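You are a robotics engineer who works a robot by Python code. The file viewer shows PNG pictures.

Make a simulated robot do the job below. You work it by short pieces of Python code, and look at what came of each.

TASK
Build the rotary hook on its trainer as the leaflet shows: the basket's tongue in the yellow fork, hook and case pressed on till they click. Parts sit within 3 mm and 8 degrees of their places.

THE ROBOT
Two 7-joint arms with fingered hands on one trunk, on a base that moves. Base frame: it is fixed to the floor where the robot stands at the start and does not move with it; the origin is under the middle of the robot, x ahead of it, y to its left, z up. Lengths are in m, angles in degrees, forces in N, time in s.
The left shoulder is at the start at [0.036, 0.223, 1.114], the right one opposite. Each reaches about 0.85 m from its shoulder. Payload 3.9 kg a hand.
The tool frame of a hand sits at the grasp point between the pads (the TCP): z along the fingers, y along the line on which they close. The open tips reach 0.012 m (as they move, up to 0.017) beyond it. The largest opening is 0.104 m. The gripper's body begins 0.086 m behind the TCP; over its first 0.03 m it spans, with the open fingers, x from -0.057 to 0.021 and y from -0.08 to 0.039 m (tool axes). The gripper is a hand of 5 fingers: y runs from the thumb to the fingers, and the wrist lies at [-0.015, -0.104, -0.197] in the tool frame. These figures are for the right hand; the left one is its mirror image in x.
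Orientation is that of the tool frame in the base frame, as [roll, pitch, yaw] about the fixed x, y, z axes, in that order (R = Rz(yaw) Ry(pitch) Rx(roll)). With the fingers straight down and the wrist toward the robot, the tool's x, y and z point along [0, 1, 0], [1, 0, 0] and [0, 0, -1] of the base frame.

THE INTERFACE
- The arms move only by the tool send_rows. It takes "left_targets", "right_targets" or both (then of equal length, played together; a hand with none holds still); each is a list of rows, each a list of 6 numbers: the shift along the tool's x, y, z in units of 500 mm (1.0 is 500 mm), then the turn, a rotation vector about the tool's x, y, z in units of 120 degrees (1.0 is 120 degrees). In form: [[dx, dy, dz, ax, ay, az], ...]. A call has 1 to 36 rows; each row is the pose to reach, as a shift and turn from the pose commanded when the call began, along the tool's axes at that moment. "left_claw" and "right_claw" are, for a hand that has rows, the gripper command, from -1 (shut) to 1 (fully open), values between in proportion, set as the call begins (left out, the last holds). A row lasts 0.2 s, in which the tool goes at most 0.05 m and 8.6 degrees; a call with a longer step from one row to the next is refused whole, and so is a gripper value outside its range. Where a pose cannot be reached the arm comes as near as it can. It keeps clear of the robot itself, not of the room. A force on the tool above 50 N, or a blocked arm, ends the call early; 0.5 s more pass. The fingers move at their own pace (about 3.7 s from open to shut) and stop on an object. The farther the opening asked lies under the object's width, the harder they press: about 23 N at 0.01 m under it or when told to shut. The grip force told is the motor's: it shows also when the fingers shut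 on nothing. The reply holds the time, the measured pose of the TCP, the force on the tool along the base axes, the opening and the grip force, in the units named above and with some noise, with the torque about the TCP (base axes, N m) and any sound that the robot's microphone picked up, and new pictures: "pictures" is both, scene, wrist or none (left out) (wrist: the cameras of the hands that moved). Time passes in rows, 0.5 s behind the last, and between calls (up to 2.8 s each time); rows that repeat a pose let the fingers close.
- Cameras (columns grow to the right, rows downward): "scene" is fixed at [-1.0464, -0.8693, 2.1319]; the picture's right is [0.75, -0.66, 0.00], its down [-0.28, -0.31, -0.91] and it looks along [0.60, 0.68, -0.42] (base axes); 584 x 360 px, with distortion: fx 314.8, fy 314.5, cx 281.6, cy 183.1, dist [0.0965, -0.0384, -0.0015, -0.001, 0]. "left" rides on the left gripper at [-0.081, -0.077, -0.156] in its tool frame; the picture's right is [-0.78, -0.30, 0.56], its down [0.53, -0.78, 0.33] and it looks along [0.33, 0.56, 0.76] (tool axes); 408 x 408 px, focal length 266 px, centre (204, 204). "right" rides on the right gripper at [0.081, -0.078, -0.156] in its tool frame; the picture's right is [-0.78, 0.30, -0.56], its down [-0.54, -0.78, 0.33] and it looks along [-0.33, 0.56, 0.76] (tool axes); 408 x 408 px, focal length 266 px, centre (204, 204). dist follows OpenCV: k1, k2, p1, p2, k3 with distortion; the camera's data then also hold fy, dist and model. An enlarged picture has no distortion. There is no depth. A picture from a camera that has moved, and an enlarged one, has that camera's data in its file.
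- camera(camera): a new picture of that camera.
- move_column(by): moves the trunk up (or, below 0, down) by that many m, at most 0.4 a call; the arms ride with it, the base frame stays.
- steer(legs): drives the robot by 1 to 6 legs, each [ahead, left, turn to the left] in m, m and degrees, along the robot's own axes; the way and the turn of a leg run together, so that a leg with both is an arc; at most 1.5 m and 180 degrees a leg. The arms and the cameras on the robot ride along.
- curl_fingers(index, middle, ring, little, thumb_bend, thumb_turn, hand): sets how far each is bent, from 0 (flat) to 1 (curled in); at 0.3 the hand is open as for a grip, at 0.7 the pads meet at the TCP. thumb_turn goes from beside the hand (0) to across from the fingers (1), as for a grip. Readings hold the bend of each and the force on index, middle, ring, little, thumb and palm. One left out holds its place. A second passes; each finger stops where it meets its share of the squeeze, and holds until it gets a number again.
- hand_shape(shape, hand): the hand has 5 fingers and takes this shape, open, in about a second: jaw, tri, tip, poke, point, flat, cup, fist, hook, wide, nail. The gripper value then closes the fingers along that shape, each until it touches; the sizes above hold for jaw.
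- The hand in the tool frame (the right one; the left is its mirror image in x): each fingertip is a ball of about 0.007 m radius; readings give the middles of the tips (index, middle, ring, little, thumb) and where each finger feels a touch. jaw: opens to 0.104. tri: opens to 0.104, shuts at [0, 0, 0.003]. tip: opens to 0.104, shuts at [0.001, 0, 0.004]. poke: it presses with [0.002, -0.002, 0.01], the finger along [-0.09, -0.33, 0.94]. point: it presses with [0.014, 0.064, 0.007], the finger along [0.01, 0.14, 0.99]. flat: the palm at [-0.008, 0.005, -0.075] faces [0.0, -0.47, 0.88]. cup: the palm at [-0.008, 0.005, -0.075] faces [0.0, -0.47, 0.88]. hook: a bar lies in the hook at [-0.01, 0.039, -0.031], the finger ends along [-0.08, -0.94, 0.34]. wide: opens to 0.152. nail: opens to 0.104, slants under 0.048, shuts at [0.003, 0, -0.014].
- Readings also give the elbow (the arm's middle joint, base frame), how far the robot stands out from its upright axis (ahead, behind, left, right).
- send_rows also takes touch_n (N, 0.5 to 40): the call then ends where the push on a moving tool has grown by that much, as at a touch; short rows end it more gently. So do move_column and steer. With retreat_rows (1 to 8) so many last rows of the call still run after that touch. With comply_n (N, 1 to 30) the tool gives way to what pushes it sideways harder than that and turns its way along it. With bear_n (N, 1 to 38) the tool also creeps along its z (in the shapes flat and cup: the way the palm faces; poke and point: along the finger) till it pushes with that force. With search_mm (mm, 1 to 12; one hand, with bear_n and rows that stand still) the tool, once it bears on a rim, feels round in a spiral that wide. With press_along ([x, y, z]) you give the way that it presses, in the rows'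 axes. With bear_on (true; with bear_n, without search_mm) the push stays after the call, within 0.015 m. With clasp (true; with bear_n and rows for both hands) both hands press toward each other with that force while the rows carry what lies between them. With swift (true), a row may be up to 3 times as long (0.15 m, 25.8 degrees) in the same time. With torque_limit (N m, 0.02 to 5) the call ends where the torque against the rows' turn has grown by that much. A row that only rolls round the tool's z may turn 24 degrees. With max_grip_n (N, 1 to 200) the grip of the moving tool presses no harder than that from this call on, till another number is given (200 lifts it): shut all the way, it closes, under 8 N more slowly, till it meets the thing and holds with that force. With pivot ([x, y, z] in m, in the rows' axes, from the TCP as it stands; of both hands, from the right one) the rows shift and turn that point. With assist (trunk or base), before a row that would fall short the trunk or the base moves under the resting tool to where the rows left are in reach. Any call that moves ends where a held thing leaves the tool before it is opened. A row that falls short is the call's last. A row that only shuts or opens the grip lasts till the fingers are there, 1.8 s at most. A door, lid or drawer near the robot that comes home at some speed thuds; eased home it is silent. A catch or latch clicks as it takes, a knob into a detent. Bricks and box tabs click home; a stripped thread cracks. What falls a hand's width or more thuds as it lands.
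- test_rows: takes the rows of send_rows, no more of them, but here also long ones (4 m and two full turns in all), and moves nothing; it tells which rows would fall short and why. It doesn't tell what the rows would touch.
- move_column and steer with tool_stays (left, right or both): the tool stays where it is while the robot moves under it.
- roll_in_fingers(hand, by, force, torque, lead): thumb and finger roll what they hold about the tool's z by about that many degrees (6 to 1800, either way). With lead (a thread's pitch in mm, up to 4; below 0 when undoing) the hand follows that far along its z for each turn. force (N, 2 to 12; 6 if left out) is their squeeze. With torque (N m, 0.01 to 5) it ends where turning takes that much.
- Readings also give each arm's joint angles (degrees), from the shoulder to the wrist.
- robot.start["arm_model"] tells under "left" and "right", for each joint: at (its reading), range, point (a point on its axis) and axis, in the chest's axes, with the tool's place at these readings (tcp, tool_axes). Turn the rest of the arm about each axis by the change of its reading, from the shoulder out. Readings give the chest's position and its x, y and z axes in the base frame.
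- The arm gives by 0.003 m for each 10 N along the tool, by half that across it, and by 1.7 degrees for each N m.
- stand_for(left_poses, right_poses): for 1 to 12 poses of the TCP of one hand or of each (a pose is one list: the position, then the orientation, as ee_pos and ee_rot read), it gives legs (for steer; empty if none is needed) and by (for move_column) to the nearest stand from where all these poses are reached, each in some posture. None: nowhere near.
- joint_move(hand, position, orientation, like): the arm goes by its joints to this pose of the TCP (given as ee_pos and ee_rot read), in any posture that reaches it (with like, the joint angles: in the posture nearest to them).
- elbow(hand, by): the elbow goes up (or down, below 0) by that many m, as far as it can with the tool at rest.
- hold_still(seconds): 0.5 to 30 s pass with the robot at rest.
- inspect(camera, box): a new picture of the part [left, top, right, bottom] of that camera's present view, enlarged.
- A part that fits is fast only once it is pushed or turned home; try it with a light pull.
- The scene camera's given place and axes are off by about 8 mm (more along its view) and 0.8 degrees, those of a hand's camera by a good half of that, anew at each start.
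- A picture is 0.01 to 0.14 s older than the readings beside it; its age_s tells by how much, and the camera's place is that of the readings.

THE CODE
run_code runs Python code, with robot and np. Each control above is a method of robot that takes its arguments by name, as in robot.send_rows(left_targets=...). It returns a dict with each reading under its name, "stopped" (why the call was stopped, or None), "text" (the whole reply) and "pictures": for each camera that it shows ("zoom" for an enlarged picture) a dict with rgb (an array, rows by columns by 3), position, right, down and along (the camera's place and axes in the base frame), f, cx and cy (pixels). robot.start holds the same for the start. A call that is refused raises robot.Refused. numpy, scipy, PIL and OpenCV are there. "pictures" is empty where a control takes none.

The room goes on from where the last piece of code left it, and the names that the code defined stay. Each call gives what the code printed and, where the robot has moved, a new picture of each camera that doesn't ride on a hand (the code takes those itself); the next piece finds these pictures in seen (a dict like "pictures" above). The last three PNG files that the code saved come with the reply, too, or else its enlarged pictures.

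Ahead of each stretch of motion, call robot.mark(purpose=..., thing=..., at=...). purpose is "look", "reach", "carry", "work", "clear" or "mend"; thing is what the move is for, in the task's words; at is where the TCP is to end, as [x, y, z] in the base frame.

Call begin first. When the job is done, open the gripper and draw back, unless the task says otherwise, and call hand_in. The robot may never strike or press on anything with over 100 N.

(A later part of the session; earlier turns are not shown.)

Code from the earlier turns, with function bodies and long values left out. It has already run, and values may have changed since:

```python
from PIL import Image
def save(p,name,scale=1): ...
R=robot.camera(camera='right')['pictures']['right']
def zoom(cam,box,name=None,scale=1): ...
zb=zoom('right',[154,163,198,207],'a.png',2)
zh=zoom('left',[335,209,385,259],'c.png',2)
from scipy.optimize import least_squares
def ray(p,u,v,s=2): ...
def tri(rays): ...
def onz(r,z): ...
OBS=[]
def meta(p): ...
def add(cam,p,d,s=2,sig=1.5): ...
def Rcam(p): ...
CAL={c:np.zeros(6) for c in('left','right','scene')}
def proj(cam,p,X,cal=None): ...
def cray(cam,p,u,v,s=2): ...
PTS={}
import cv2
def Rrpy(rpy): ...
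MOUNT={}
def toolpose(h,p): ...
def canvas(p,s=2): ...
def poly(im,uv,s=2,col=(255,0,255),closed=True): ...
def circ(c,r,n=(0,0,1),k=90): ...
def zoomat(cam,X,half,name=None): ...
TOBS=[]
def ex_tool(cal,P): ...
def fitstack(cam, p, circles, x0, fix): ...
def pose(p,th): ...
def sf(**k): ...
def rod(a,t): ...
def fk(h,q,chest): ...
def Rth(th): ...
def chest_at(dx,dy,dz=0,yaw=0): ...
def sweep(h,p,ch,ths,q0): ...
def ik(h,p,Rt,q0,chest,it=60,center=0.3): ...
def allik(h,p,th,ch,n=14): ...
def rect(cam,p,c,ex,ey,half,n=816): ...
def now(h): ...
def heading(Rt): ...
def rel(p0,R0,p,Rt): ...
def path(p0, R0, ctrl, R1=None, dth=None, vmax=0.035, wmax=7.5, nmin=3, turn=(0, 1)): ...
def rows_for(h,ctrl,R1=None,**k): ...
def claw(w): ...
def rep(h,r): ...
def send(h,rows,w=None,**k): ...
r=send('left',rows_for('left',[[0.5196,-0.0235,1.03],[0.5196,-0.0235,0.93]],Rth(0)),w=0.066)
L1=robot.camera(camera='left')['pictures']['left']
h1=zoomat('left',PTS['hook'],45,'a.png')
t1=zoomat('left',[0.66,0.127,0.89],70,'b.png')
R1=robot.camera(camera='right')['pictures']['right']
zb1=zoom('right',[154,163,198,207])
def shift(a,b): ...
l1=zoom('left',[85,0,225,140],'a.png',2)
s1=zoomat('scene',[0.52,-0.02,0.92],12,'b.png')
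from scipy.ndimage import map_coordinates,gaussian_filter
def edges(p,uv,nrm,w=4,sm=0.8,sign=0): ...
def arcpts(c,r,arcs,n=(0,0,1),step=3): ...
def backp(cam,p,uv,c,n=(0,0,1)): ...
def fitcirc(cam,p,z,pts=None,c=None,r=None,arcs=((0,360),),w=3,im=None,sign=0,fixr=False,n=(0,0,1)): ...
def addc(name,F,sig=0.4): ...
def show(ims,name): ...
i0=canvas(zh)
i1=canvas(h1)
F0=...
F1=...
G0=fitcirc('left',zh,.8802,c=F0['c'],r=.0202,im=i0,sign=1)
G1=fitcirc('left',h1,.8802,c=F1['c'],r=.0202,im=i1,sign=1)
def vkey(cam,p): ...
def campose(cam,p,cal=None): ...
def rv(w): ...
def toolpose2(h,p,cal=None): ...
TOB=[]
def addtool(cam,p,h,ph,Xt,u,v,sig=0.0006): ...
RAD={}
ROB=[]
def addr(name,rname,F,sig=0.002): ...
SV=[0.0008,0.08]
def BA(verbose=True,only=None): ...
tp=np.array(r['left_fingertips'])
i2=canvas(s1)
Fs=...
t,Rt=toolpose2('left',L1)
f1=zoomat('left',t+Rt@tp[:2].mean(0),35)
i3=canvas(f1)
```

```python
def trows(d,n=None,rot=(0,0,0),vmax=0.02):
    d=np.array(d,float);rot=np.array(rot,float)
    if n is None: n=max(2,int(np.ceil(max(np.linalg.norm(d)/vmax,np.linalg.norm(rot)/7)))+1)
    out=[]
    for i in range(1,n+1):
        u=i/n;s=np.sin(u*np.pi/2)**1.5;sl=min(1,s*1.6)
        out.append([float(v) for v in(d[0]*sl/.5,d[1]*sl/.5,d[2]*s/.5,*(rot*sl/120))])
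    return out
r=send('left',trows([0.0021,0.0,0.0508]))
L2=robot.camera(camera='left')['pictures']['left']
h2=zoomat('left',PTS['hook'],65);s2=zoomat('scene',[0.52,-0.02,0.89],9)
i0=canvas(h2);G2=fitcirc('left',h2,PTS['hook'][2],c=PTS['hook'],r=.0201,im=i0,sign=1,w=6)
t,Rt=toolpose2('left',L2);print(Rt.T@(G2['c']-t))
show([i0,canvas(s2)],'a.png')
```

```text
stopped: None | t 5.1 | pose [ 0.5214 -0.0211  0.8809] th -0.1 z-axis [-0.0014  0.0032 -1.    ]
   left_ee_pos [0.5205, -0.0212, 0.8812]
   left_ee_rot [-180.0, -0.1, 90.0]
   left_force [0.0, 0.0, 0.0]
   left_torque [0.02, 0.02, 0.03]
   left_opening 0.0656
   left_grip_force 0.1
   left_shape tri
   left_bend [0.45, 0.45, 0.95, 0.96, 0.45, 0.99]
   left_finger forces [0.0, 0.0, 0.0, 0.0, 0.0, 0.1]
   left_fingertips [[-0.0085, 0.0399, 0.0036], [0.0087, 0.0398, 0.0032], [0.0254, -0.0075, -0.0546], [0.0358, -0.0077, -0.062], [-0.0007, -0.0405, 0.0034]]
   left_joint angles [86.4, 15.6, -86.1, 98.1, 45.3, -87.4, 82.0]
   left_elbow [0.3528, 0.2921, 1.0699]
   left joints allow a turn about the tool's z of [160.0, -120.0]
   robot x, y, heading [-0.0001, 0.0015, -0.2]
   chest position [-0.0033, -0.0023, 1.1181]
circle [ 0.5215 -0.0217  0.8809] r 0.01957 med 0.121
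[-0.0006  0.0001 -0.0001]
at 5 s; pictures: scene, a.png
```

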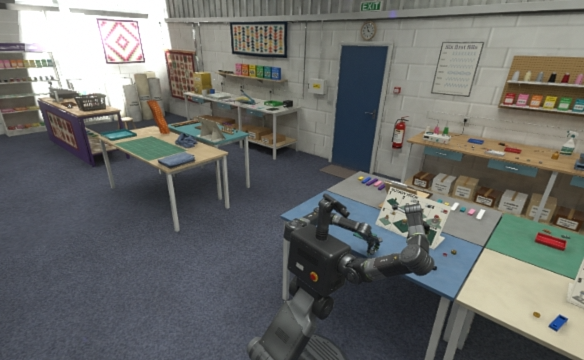

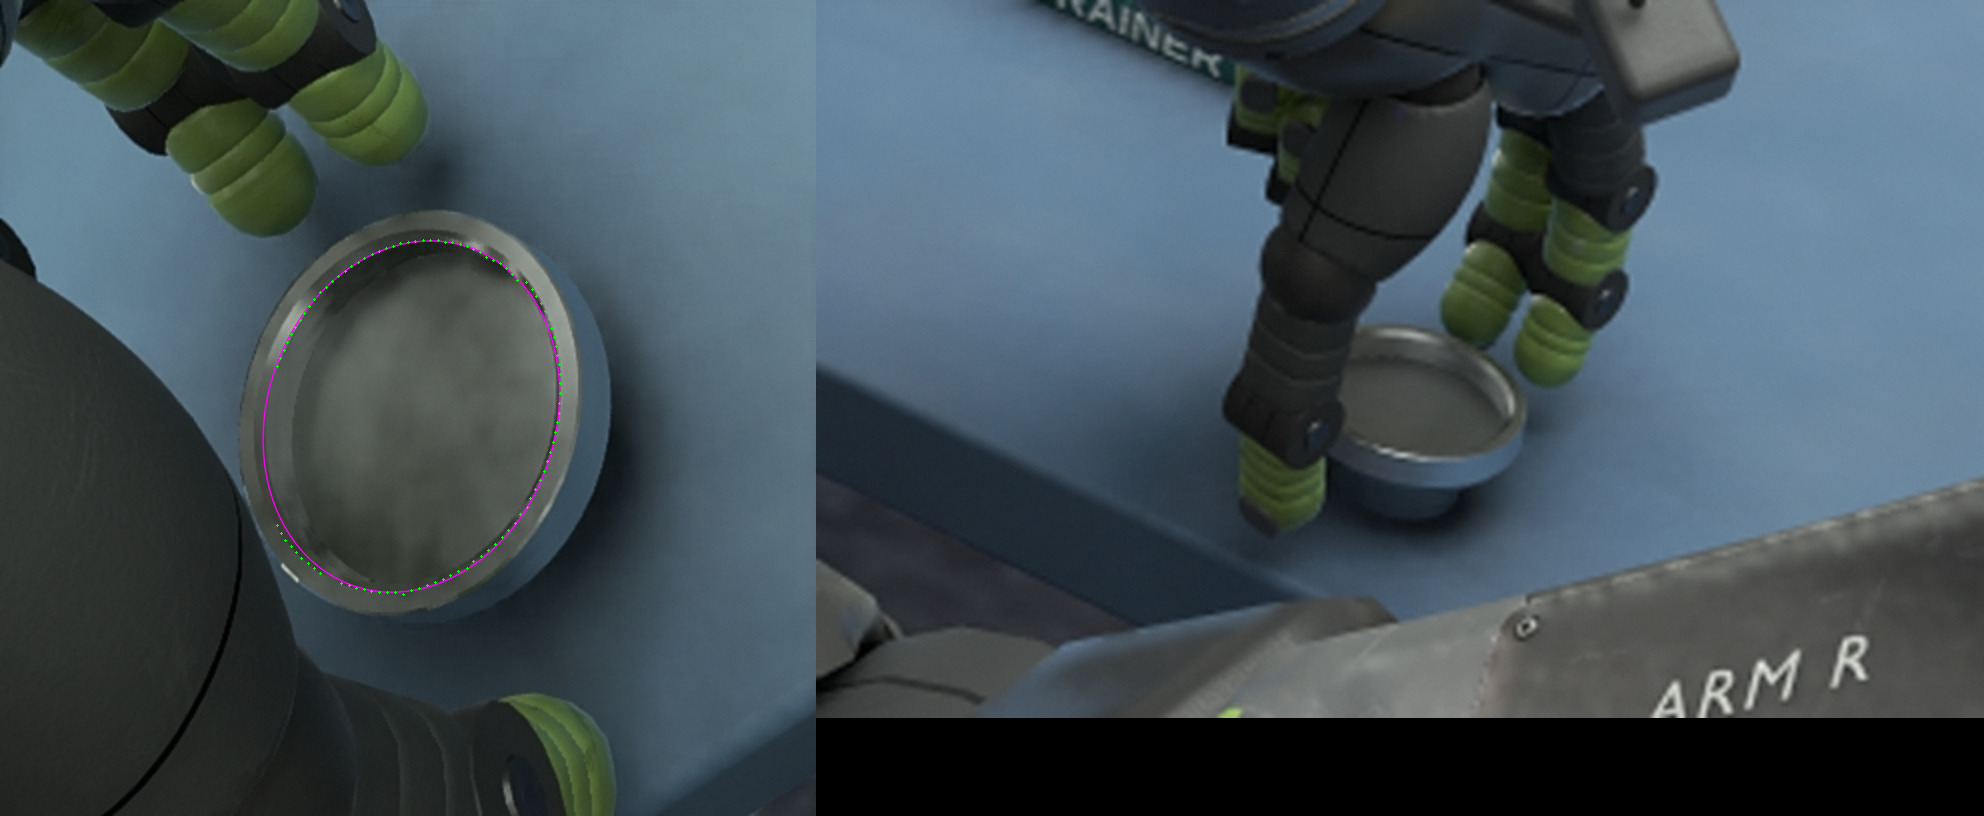

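```python
i0=canvas(h2)
F2=fitcirc('left',h2,PTS['hook'][2],pts=[(435,209),(540,256),(580,380),(530,545),(385,614),(290,578),(243,440),(305,275)],im=i0,arcs=((130,365),),w=2)
addc('hook',F2);addr('hook','hook_o',F0);addr('hook','hook_o',F1);addr('hook','hook_o',F2)
addtool('left',f1,'left',L1,tp[0],1672-1168,344,0.0005);addtool('left',f1,'left',L1,tp[1],1470-1168,479,0.0005)
addtool('scene',s2,'left',L2,tp[0],1549-816,352);addtool('scene',s2,'left',L2,tp[1],1475-816,312)
BA(only=['hook','shaft']);t,Rt=toolpose2('left',L2);print('hook in tool',Rt.T@(PTS['hook']-t))
Z6=[0.0]*6
r=send('left',[Z6]*4,w=0.0,max_grip_n=15)
L3=robot.camera(camera='left')['pictures']['left']
h3=zoomat('left',PTS['hook'],65);s3=zoomat('scene',[0.52,-0.02,0.89],9)
show([i0,canvas(h3)],'a.png');save(s3,'b.png',2)
```

```text
circle [ 0.5224 -0.0214  0.8809] r 0.02257 med 0.089
left [-1.4  4.6  4.1] [0.18 0.16 0.09] sd [0.6 0.7 1.4]
right [-3.6  0.5 -2.1] [ 0.75 -0.15  0.5 ] sd [0.9 1.1 1.8]
scene [ 4.5 -0.6  1.9] [-0.15  0.58 -0.45] sd [5.  4.9 6. ]
('left', array([ 0.4152, -0.0045,  1.2917])) [ 0.3 -0.3 -0.2] [-0.02 -0.01 -0.04] sd [0.7 0.7 0.7]
('right', array([ 0.3255, -0.2185,  1.3452])) [0.3 0.  0.4] [ 0.02 -0.05  0.  ] sd [0.8 0.8 0.8]
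('left', array([ 0.444 , -0.106 ,  1.0881])) [-0.7  0.3  1. ] [0.01 0.02 0.02] sd [0.6 0.5 0.7]
('left', array([ 0.444 , -0.1025,  1.0367])) [-0.   0.  -1.3] [ 0. -0. -0.] sd [0.6 0.6 0.8]
hook [ 0.5211 -0.0226  0.8821] [1.1 0.8 1.4]
shaft [0.6607 0.1262 0.9116] [1.6 1.2 1.8]
{'hook_c': np.float64(20.05), 'hook_o': np.float64(22.13)}
rms 0.24 cost 15.8 tool res [-0.8  0.3 -0.8  0.1  0.7  0.2  0.5  0.3  0.5  0.2 -0.8  0.6  0.4 -0.2 -0.2 -0.6 -0.1 -0.4  0.4 -0.3 -0.2 -0.2  0.4 -0.2 -0.4  0.1  0.   0. ]
hook in tool [-0.0016 -0.0002 -0.0026]
stopped: None | t 7.7 | pose [ 0.5213 -0.0211  0.8808] th -0.1 z-axis [-0.0013  0.0031 -1.    ]
   left_ee_pos [0.5204, -0.0212, 0.8812]
   left_ee_rot [-180.0, -0.1, 90.0]
   left_force [-0.3, -0.3, 0.4]
   left_mean force [0.02, -0.16, -0.1]
   left_torque [0.0, -0.06, -0.04]
   left_opening 0.037
   left_grip_force 10.6
   left_shape tri
   left_bend [0.56, 0.57, 1.0, 1.0, 0.55, 1.0]
   left_finger forces [4.7, 5.1, 0.0, 0.0, 10.2, 0.0]
   left_fingertips [[-0.0087, 0.0256, 0.004], [0.0088, 0.0253, 0.0042], [0.0246, -0.006, -0.0643], [0.0357, -0.0068, -0.0707], [0.0007, -0.0282, 0.0031]]
   left_touch [[-0.0067, 0.0198, 0.0049], [0.0076, 0.0202, 0.0036], None, None, [-0.0007, -0.0234, 0.0034]]
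   left_joint angles [86.4, 15.6, -86.1, 98.1, 45.3, -87.4, 82.0]
   left_elbow [0.3528, 0.2921, 1.0699]
   left joints allow a turn about the tool's z of [160.0, -120.0]
   robot x, y, heading [-0.0001, 0.0015, -0.2]
   chest position [-0.0032, -0.0023, 1.1181]
at 8 s; pictures: scene, a.png, b.png
```

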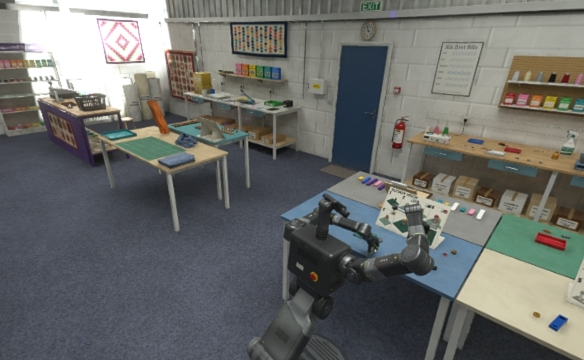

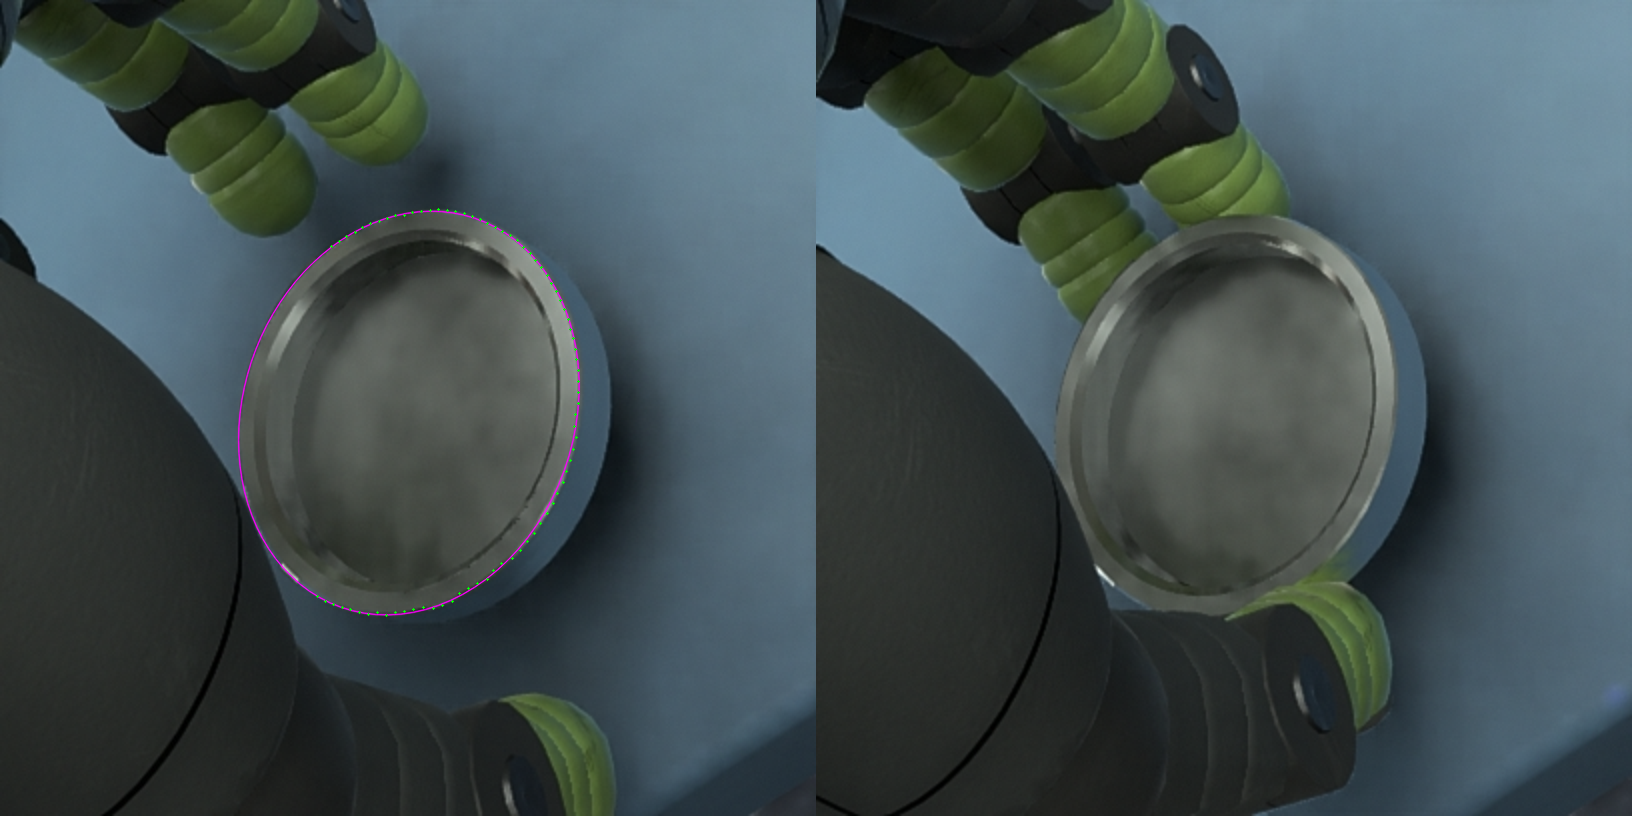

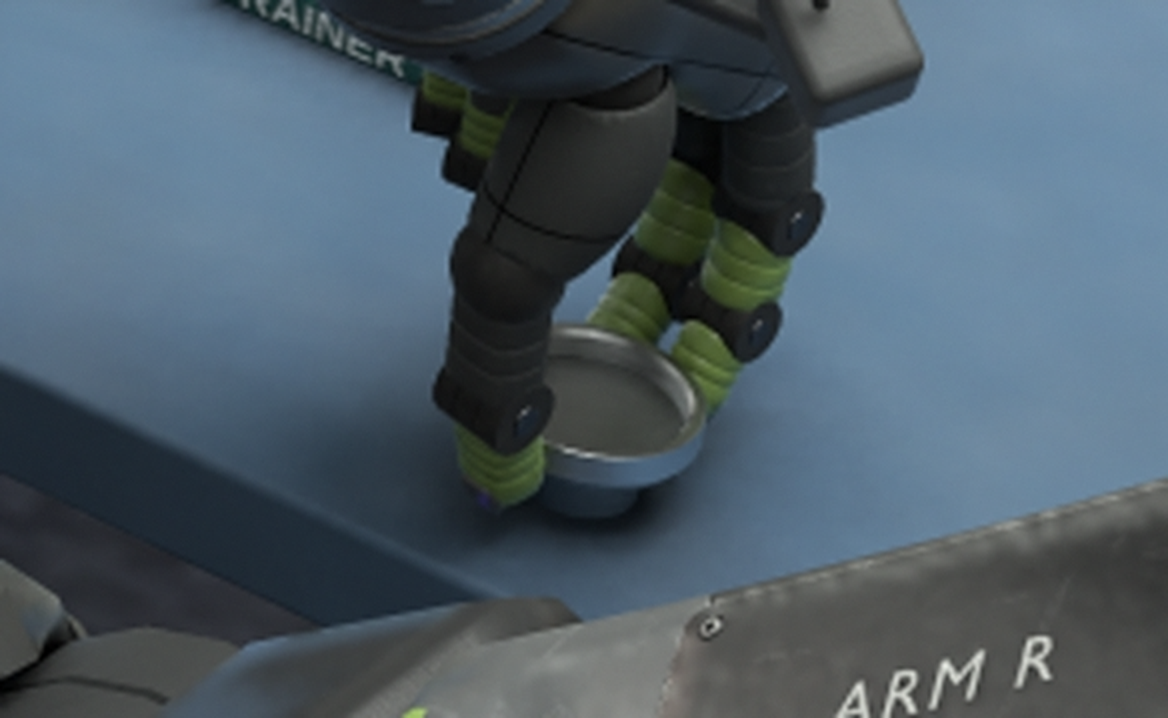

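```python
i0=canvas(h3)
F3=fitcirc('left',h3,PTS['hook'][2],c=F2['c'],r=F2['r'],im=i0,arcs=((200,365),),w=4)
robot.mark(purpose='carry',thing='hook',at=[0.661,0.126,0.93])
p0,R0=now('left')
rows=rows_for('left',[p0+[0,0,0.07],[0.53,0.0,0.99],[0.63,0.11,0.985]],Rth(-68),turn=(0.15,1))
print(len(rows),robot.test_rows(left_targets=rows)['text'])
r=send('left',rows)
L4=robot.camera(camera='left')['pictures']['left'];save(L4,'l.png',2)
t,Rt=now('left');h4=zoomat('left',t,65,'a.png')
```

```text
circle [ 0.5216 -0.021   0.8821] r 0.02258 med 0.114
13 every row is in reach
left fingertips at the last pose, as now bent (base frame): [[0.629, 0.085, 0.98], [0.645, 0.092, 0.98], [0.648, 0.127, 1.048], [0.658, 0.132, 1.054], [0.617, 0.137, 0.98]]
stopped: None | t 10.8 | pose [0.6283 0.1111 0.9848] th -68.1 z-axis [ 0.0028 -0.0112 -0.9999]
   left_ee_pos [0.6279, 0.1122, 0.9846]
   left_ee_rot [179.5, 0.2, 22.0]
   left_force [-0.5, -0.4, -0.3]
   left_torque [0.06, -0.02, -0.01]
   left_opening 0.0359
   left_grip_force 15.2
   left_shape tri
   left_bend [0.56, 0.57, 1.0, 1.0, 0.56, 1.0]
   left_finger forces [6.7, 7.6, 0.0, 0.0, 13.9, 0.0]
   left_fingertips [[-0.0078, 0.0243, 0.0045], [0.0088, 0.0243, 0.004], [0.0243, -0.0041, -0.0661], [0.0374, -0.0058, -0.0703], [0.0008, -0.0282, 0.0031]]
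   left_touch [[-0.0066, 0.0195, 0.0043], [0.008, 0.0202, 0.0038], None, None, [0.0021, -0.0229, 0.0036]]
   left_joint angles [91.4, 25.4, -67.2, 58.4, 98.3, -75.9, -37.3]
   left_elbow [0.3414, 0.3457, 1.1018]
   left joints allow a turn about the tool's z of [30.0, -160.0]
   robot x, y, heading [-0.0001, 0.0015, -0.2]
   chest position [-0.0028, -0.0013, 1.1181]
at 11 s; pictures: scene, l.png, a.png
```

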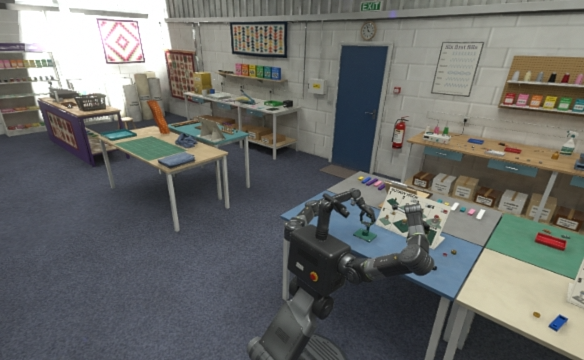

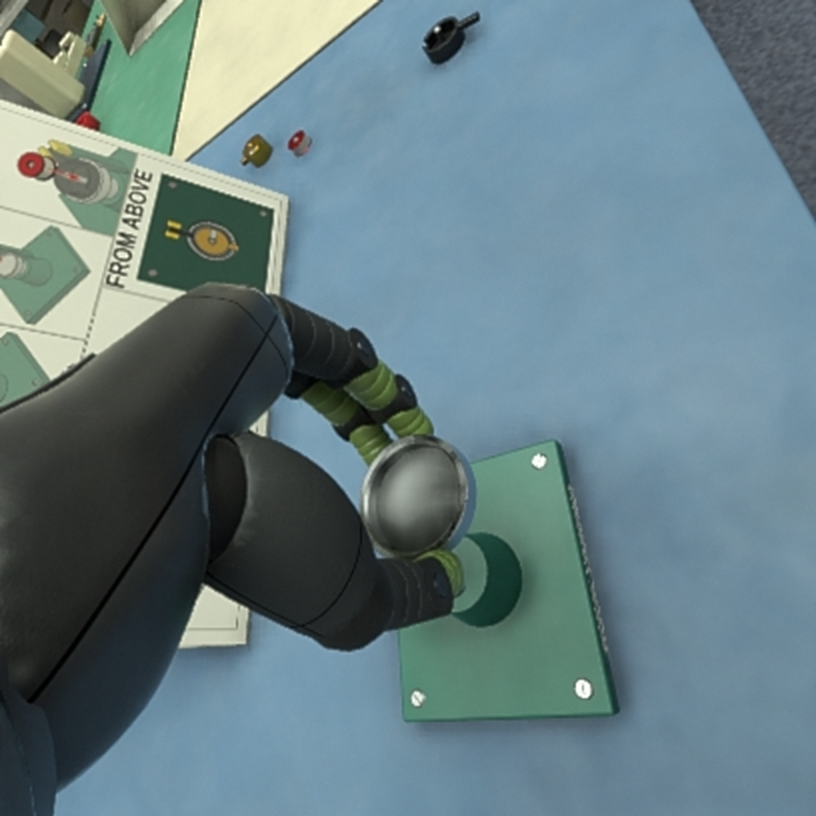

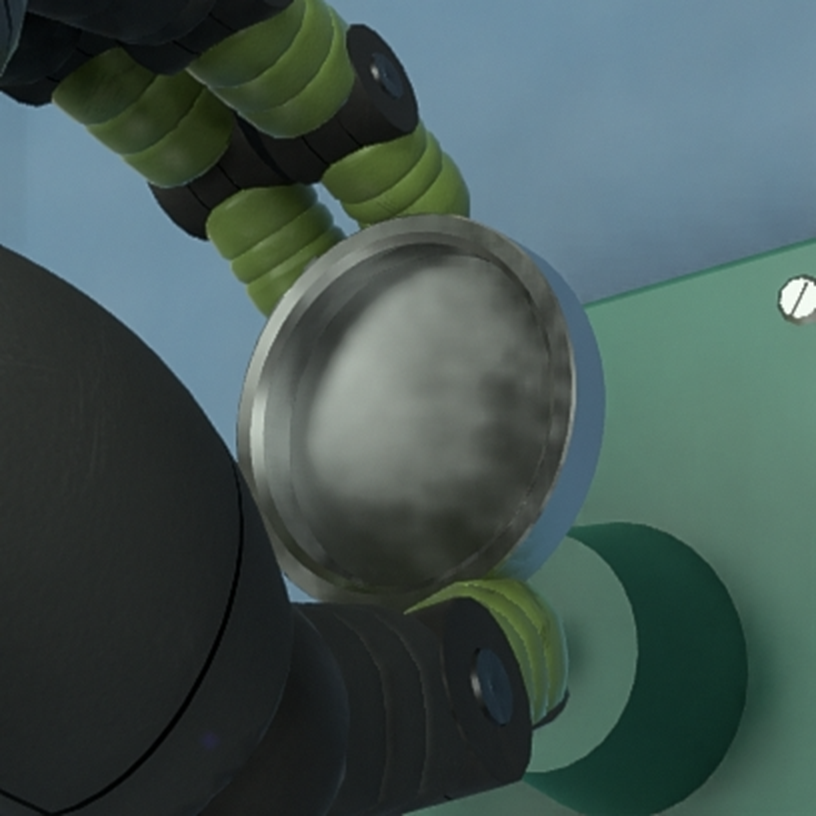

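```python
def sheet(cam,names,size=0.012,name='a.png',per=4):
    Zs={};ims=[];p=robot.camera(camera=cam)['pictures'][cam]
    for n in names:
        X=PTS[n];sz=size if not isinstance(size,dict) else size.get(n,0.012)
        half=max(8 if cam!='scene' else 4,int(sz*p['f']/np.linalg.norm(X-p['position'])))
        z=zoomat(cam,X,half);Zs[n]=z;im=canvas(z,1);u,v=proj(cam,z,X)[0]
        cv2.drawMarker(im,(int(u),int(v)),(255,0,255),cv2.MARKER_CROSS,9,1);cv2.putText(im,'%s %.0f,%.0f'%(n,u,v),(5,15),0,0.5,(255,255,0),1);ims.append(im)
    while len(ims)%per: ims.append(np.zeros_like(ims[0]))
    Image.fromarray(np.vstack([np.hstack(ims[i:i+per]) for i in range(0,len(ims),per)])).save(name);return Zs
print(L4['position'],L4['along']);L4=robot.camera(camera='left')['pictures']['left'];print(L4['position'],L4['along'])
Z4=sheet('left',['scr_fl','scr_nl','scr_nr','fa_tl','fa_tr','fa_br','fa_c','leaf_br','pin','bob','case'],{'pin':.05,'bob':.025,'case':.03})
c4=zoomat('left',[0.66,0.126,0.885],45,'b.png')
s4=zoomat('scene',[0.65,0.12,0.93],13,'c.png')
```

```text
[0.5238 0.1545 1.14  ] [ 0.5191 -0.3981 -0.7563]
[0.5238 0.1545 1.14  ] [ 0.5191 -0.3981 -0.7563]
at 11 s; pictures: a.png, b.png, c.png
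```

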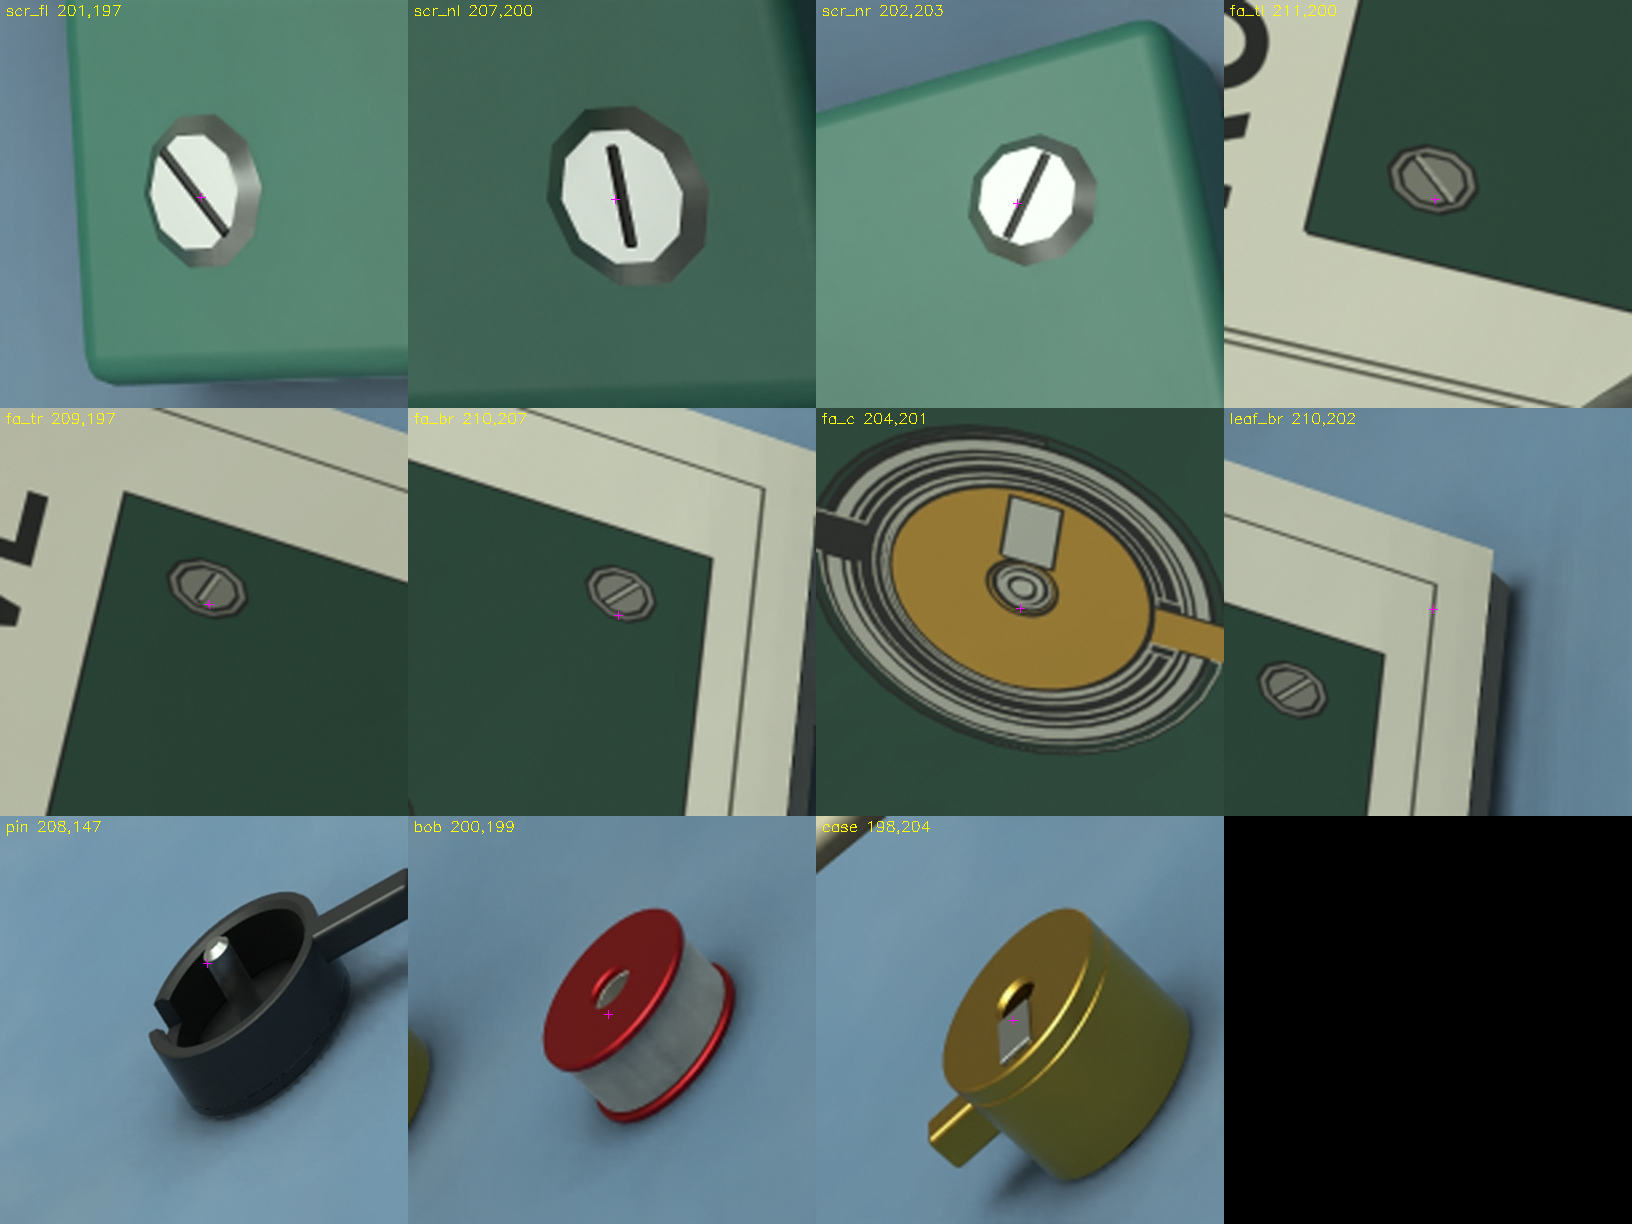

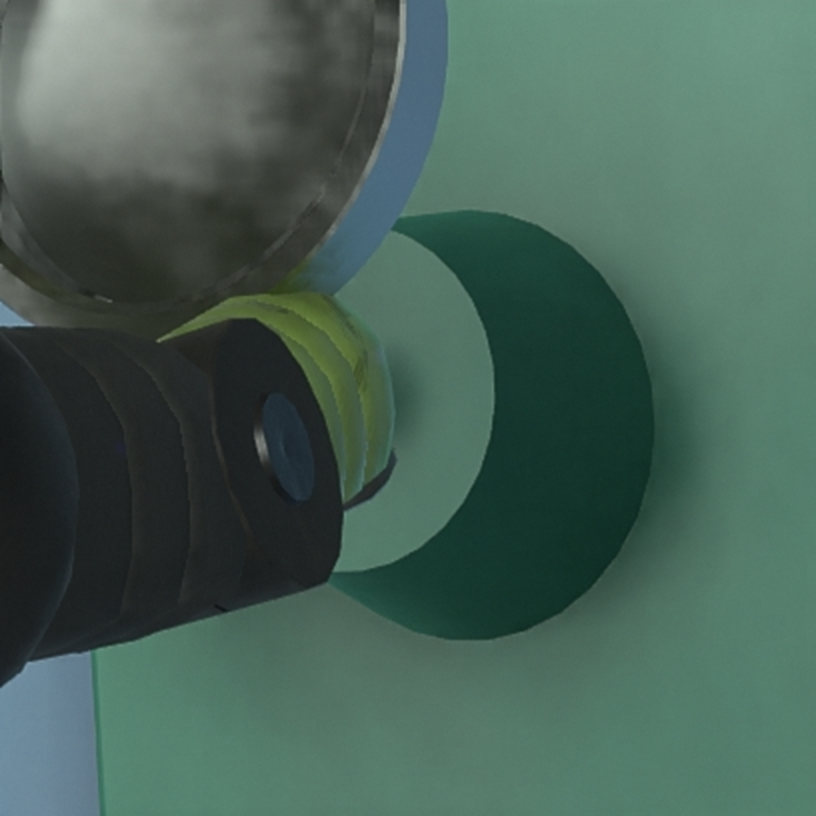

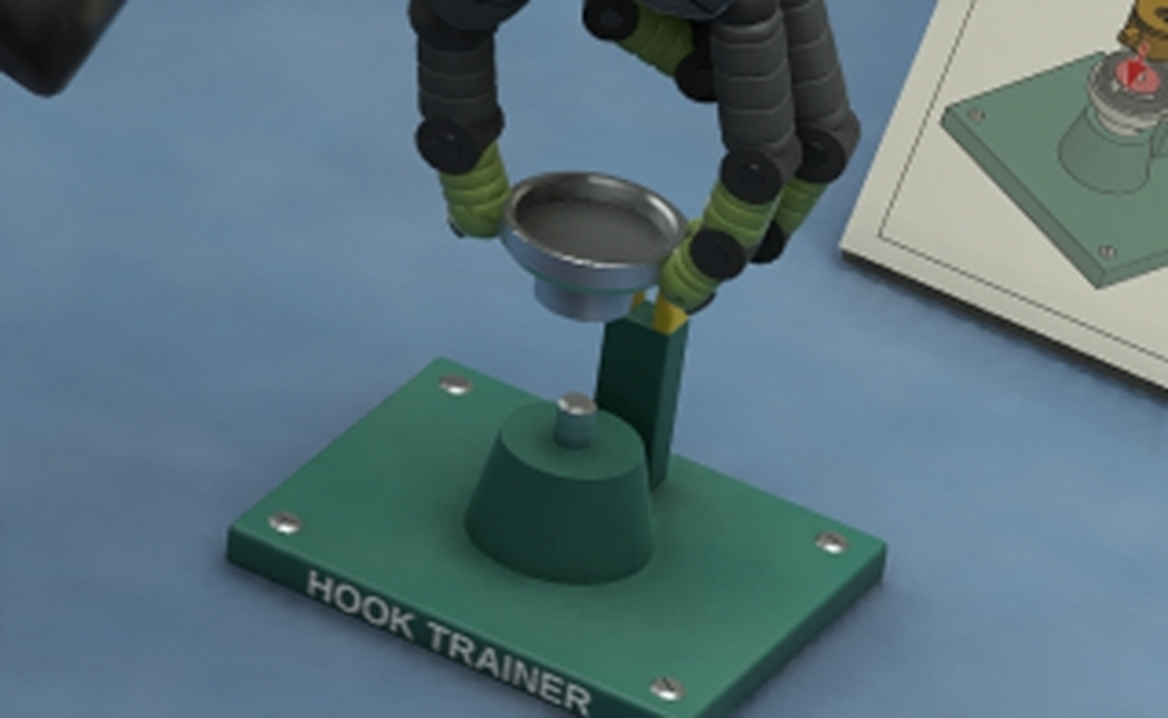

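```python
def addsheet(cam,Zs,d,sig=1.5):
    for n,(u,v) in d.items():
        H_,W_=Zs[n]['rgb'].shape[:2];add(cam,Zs[n],{n:(u%W_,v%H_)},s=1,sig=sig)
addsheet('left',Z4,{'scr_fl':(194,192),'scr_nl':(622.5,196.5),'scr_nr':(1027,195.5),'fa_tl':(1433,179),'fa_tr':(207.5,588),'fa_br':(621,594),'fa_c':(1022,587.5),'leaf_br':(1437,584.5),'pin':(214.5,947),'bob':(610.5,987),'case':(1015,998)})
BA(only=['hook','shaft','pin','bob','case','scr_fl','scr_fr','scr_nl','scr_nr'])
r=rep('left',robot.steer(legs=[[0.26,0.02,0]],tool_stays='left'))
print(r['stands out'],r['right_ee_pos'])
L5=robot.camera(camera='left')['pictures']['left'];save(L5,'l.png',2)
R5=robot.camera(camera='right')['pictures']['right'];save(R5,'r.png',2)
z=zoom('scene',[300,170,480,320],'a.png',2)
```

```text
left [-1.5  4.5  4.2] [0.15 0.18 0.  ] sd [0.5 0.6 1. ]
right [-3.8  0.8 -2.2] [ 0.81 -0.11  0.44] sd [0.8 1.  1.6]
scene [5.4 1.1 4.2] [-0.14  0.57 -0.52] sd [4.8 4.4 5.2]
('left', array([ 0.4152, -0.0045,  1.2917])) [ 0.1 -0.2  0. ] [-0.01 -0.   -0.1 ] sd [0.6 0.6 0.6]
('right', array([ 0.3255, -0.2185,  1.3452])) [0.2 0.1 0.4] [ 0.02 -0.05  0.  ] sd [0.8 0.7 0.8]
('left', array([ 0.444 , -0.106 ,  1.0881])) [-1.   0.2  1.4] [ 0.01  0.   -0.  ] sd [0.5 0.5 0.6]
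('left', array([ 0.444 , -0.1025,  1.0367])) [-0.2  0.  -1. ] [ 0. -0.  0.] sd [0.5 0.5 0.7]
('left', array([0.5238, 0.1545, 1.14  ])) [ 0.6 -0.1 -0.6] [0.01 0.01 0.11] sd [0.6 0.7 0.6]
bob [ 0.8613 -0.3279  0.8715] [1.6 1.1 1.4]
case [ 0.9267 -0.3535  0.8799] [1.8 1.3 1.5]
hook [ 0.521  -0.0227  0.8825] [0.7 0.6 1. ]
pin [ 0.6817 -0.3394  0.8809] [1.2 0.9 1.4]
scr_fl [0.6984 0.1849 0.8723] [1.1 0.8 1. ]
scr_fr [0.7105 0.0778 0.8723] [1.  0.7 1. ]
scr_nl [0.6111 0.1753 0.8723] [0.9 0.7 1. ]
scr_nr [0.623  0.068  0.8723] [0.8 0.6 1. ]
shaft [0.6604 0.1261 0.9119] [1.3 0.9 1.5]
{'hook_c': np.float64(20.04), 'hook_o': np.float64(22.12)}
rms 0.28 cost 20.0 tool res [-0.8  0.3 -0.7  0.1  0.7  0.2  0.5  0.3  0.5  0.1 -0.8  0.5  0.4 -0.3 -0.3 -0.6  0.1 -0.5  0.5 -0.4 -0.2 -0.3  0.4 -0.3 -0.4  0.3  0.   0.1]
stopped: None | t 16.5 | pose [0.6281 0.1126 0.9827] th -68.0 z-axis [-0.0016 -0.0032 -1.    ]
   left_ee_pos [0.6265, 0.1125, 0.9833]
   left_ee_rot [179.9, 0.0, 22.1]
   left_force [0.5, -0.9, -0.9]
   left_torque [-0.07, 0.04, 0.03]
   left_opening 0.036
   left_grip_force 14.9
   left_shape tri
   left_bend [0.56, 0.57, 1.0, 1.0, 0.55, 1.0]
   left_finger forces [7.1, 7.5, 0.0, 0.0, 14.0, 0.0]
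   left_fingertips [[-0.0078, 0.0243, 0.0045], [0.0088, 0.0243, 0.004], [0.0243, -0.0041, -0.0661], [0.0374, -0.0058, -0.0703], [0.0006, -0.0281, 0.0033]]
   left_touch [[-0.0072, 0.0201, 0.0038], [0.0075, 0.0204, 0.0042], None, None, [0.0011, -0.0224, 0.0026]]
   left_joint angles [88.5, 52.5, -68.0, 127.6, 92.4, -68.8, 7.7]
   left_elbow [0.5074, 0.49, 1.0961]
   robot x, y, heading [0.262, 0.0232, 0.1]
   chest position [0.2555, 0.021, 1.1191]
[0.481, 0.401, 0.542, 0.551] [0.6637, -0.2802, 1.19]
at 17 s; pictures: scene, l.png, r.png, a.png
```

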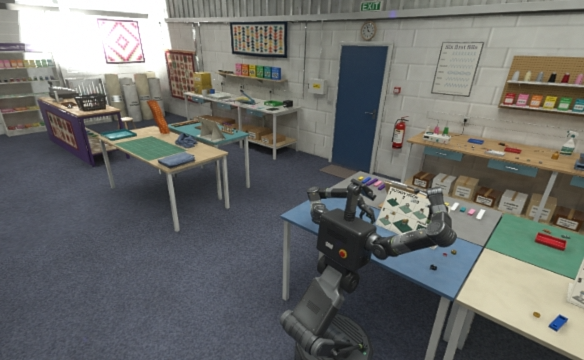

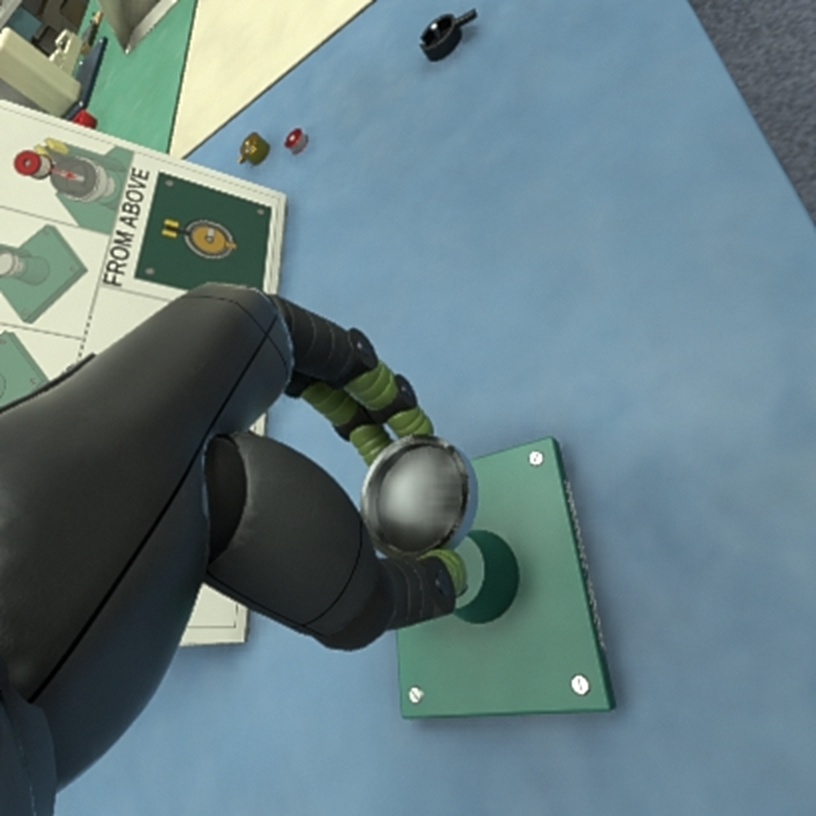

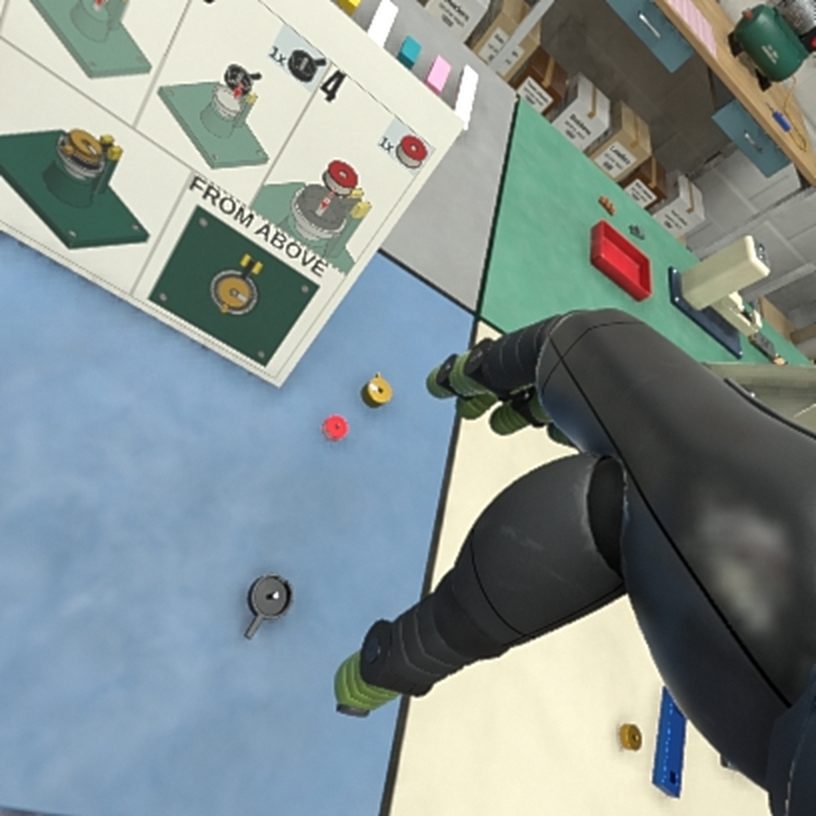

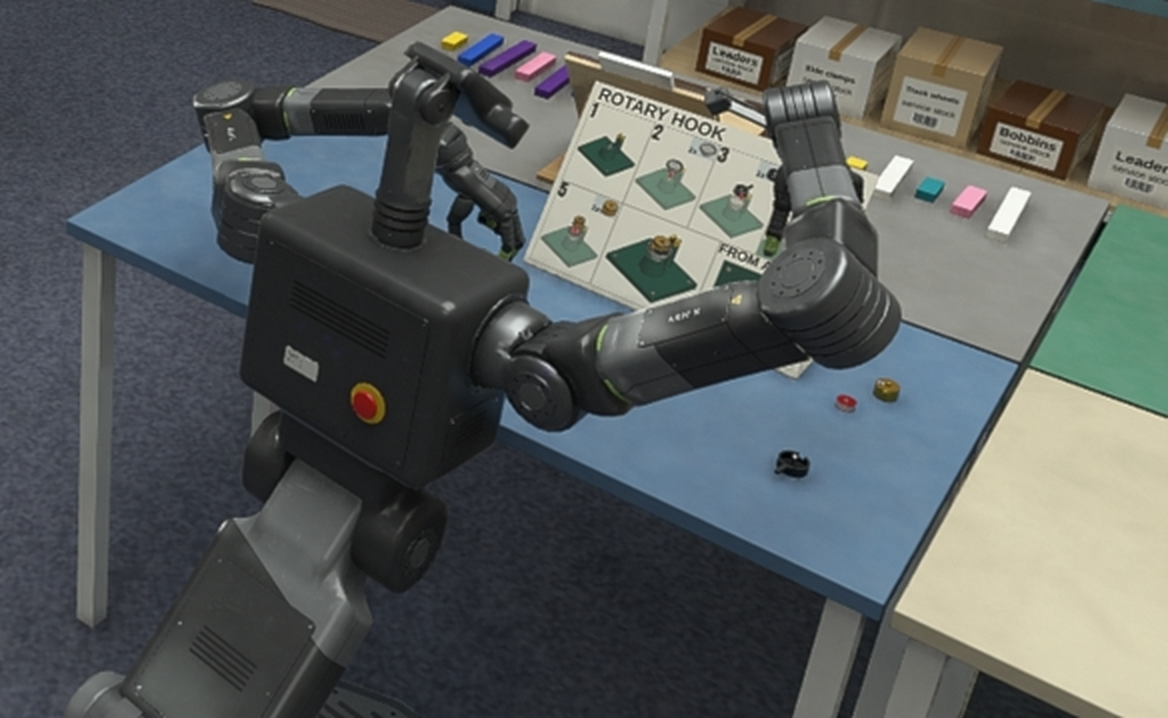

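```python
CH1=(np.array(r['chest position']),np.array(r['chest axes']).T)
Z5=sheet('left',['scr_fl','scr_nl','scr_nr','fa_c'],name='a.png')
ZR5=sheet('right',['fa_tl','fa_tr','fa_bl','fa_br','p6_b','pin','bob','case'],{'pin':.045,'bob':.02,'case':.028},name='b.png')
r3=zoom('right',[75,15,170,110],'c.png',2)
rc5=zoom('right',[215,45,247,77]);rl5=zoom('right',[60,0,260,200])
```

```text
at 17 s; pictures: a.png, b.png, c.png
```

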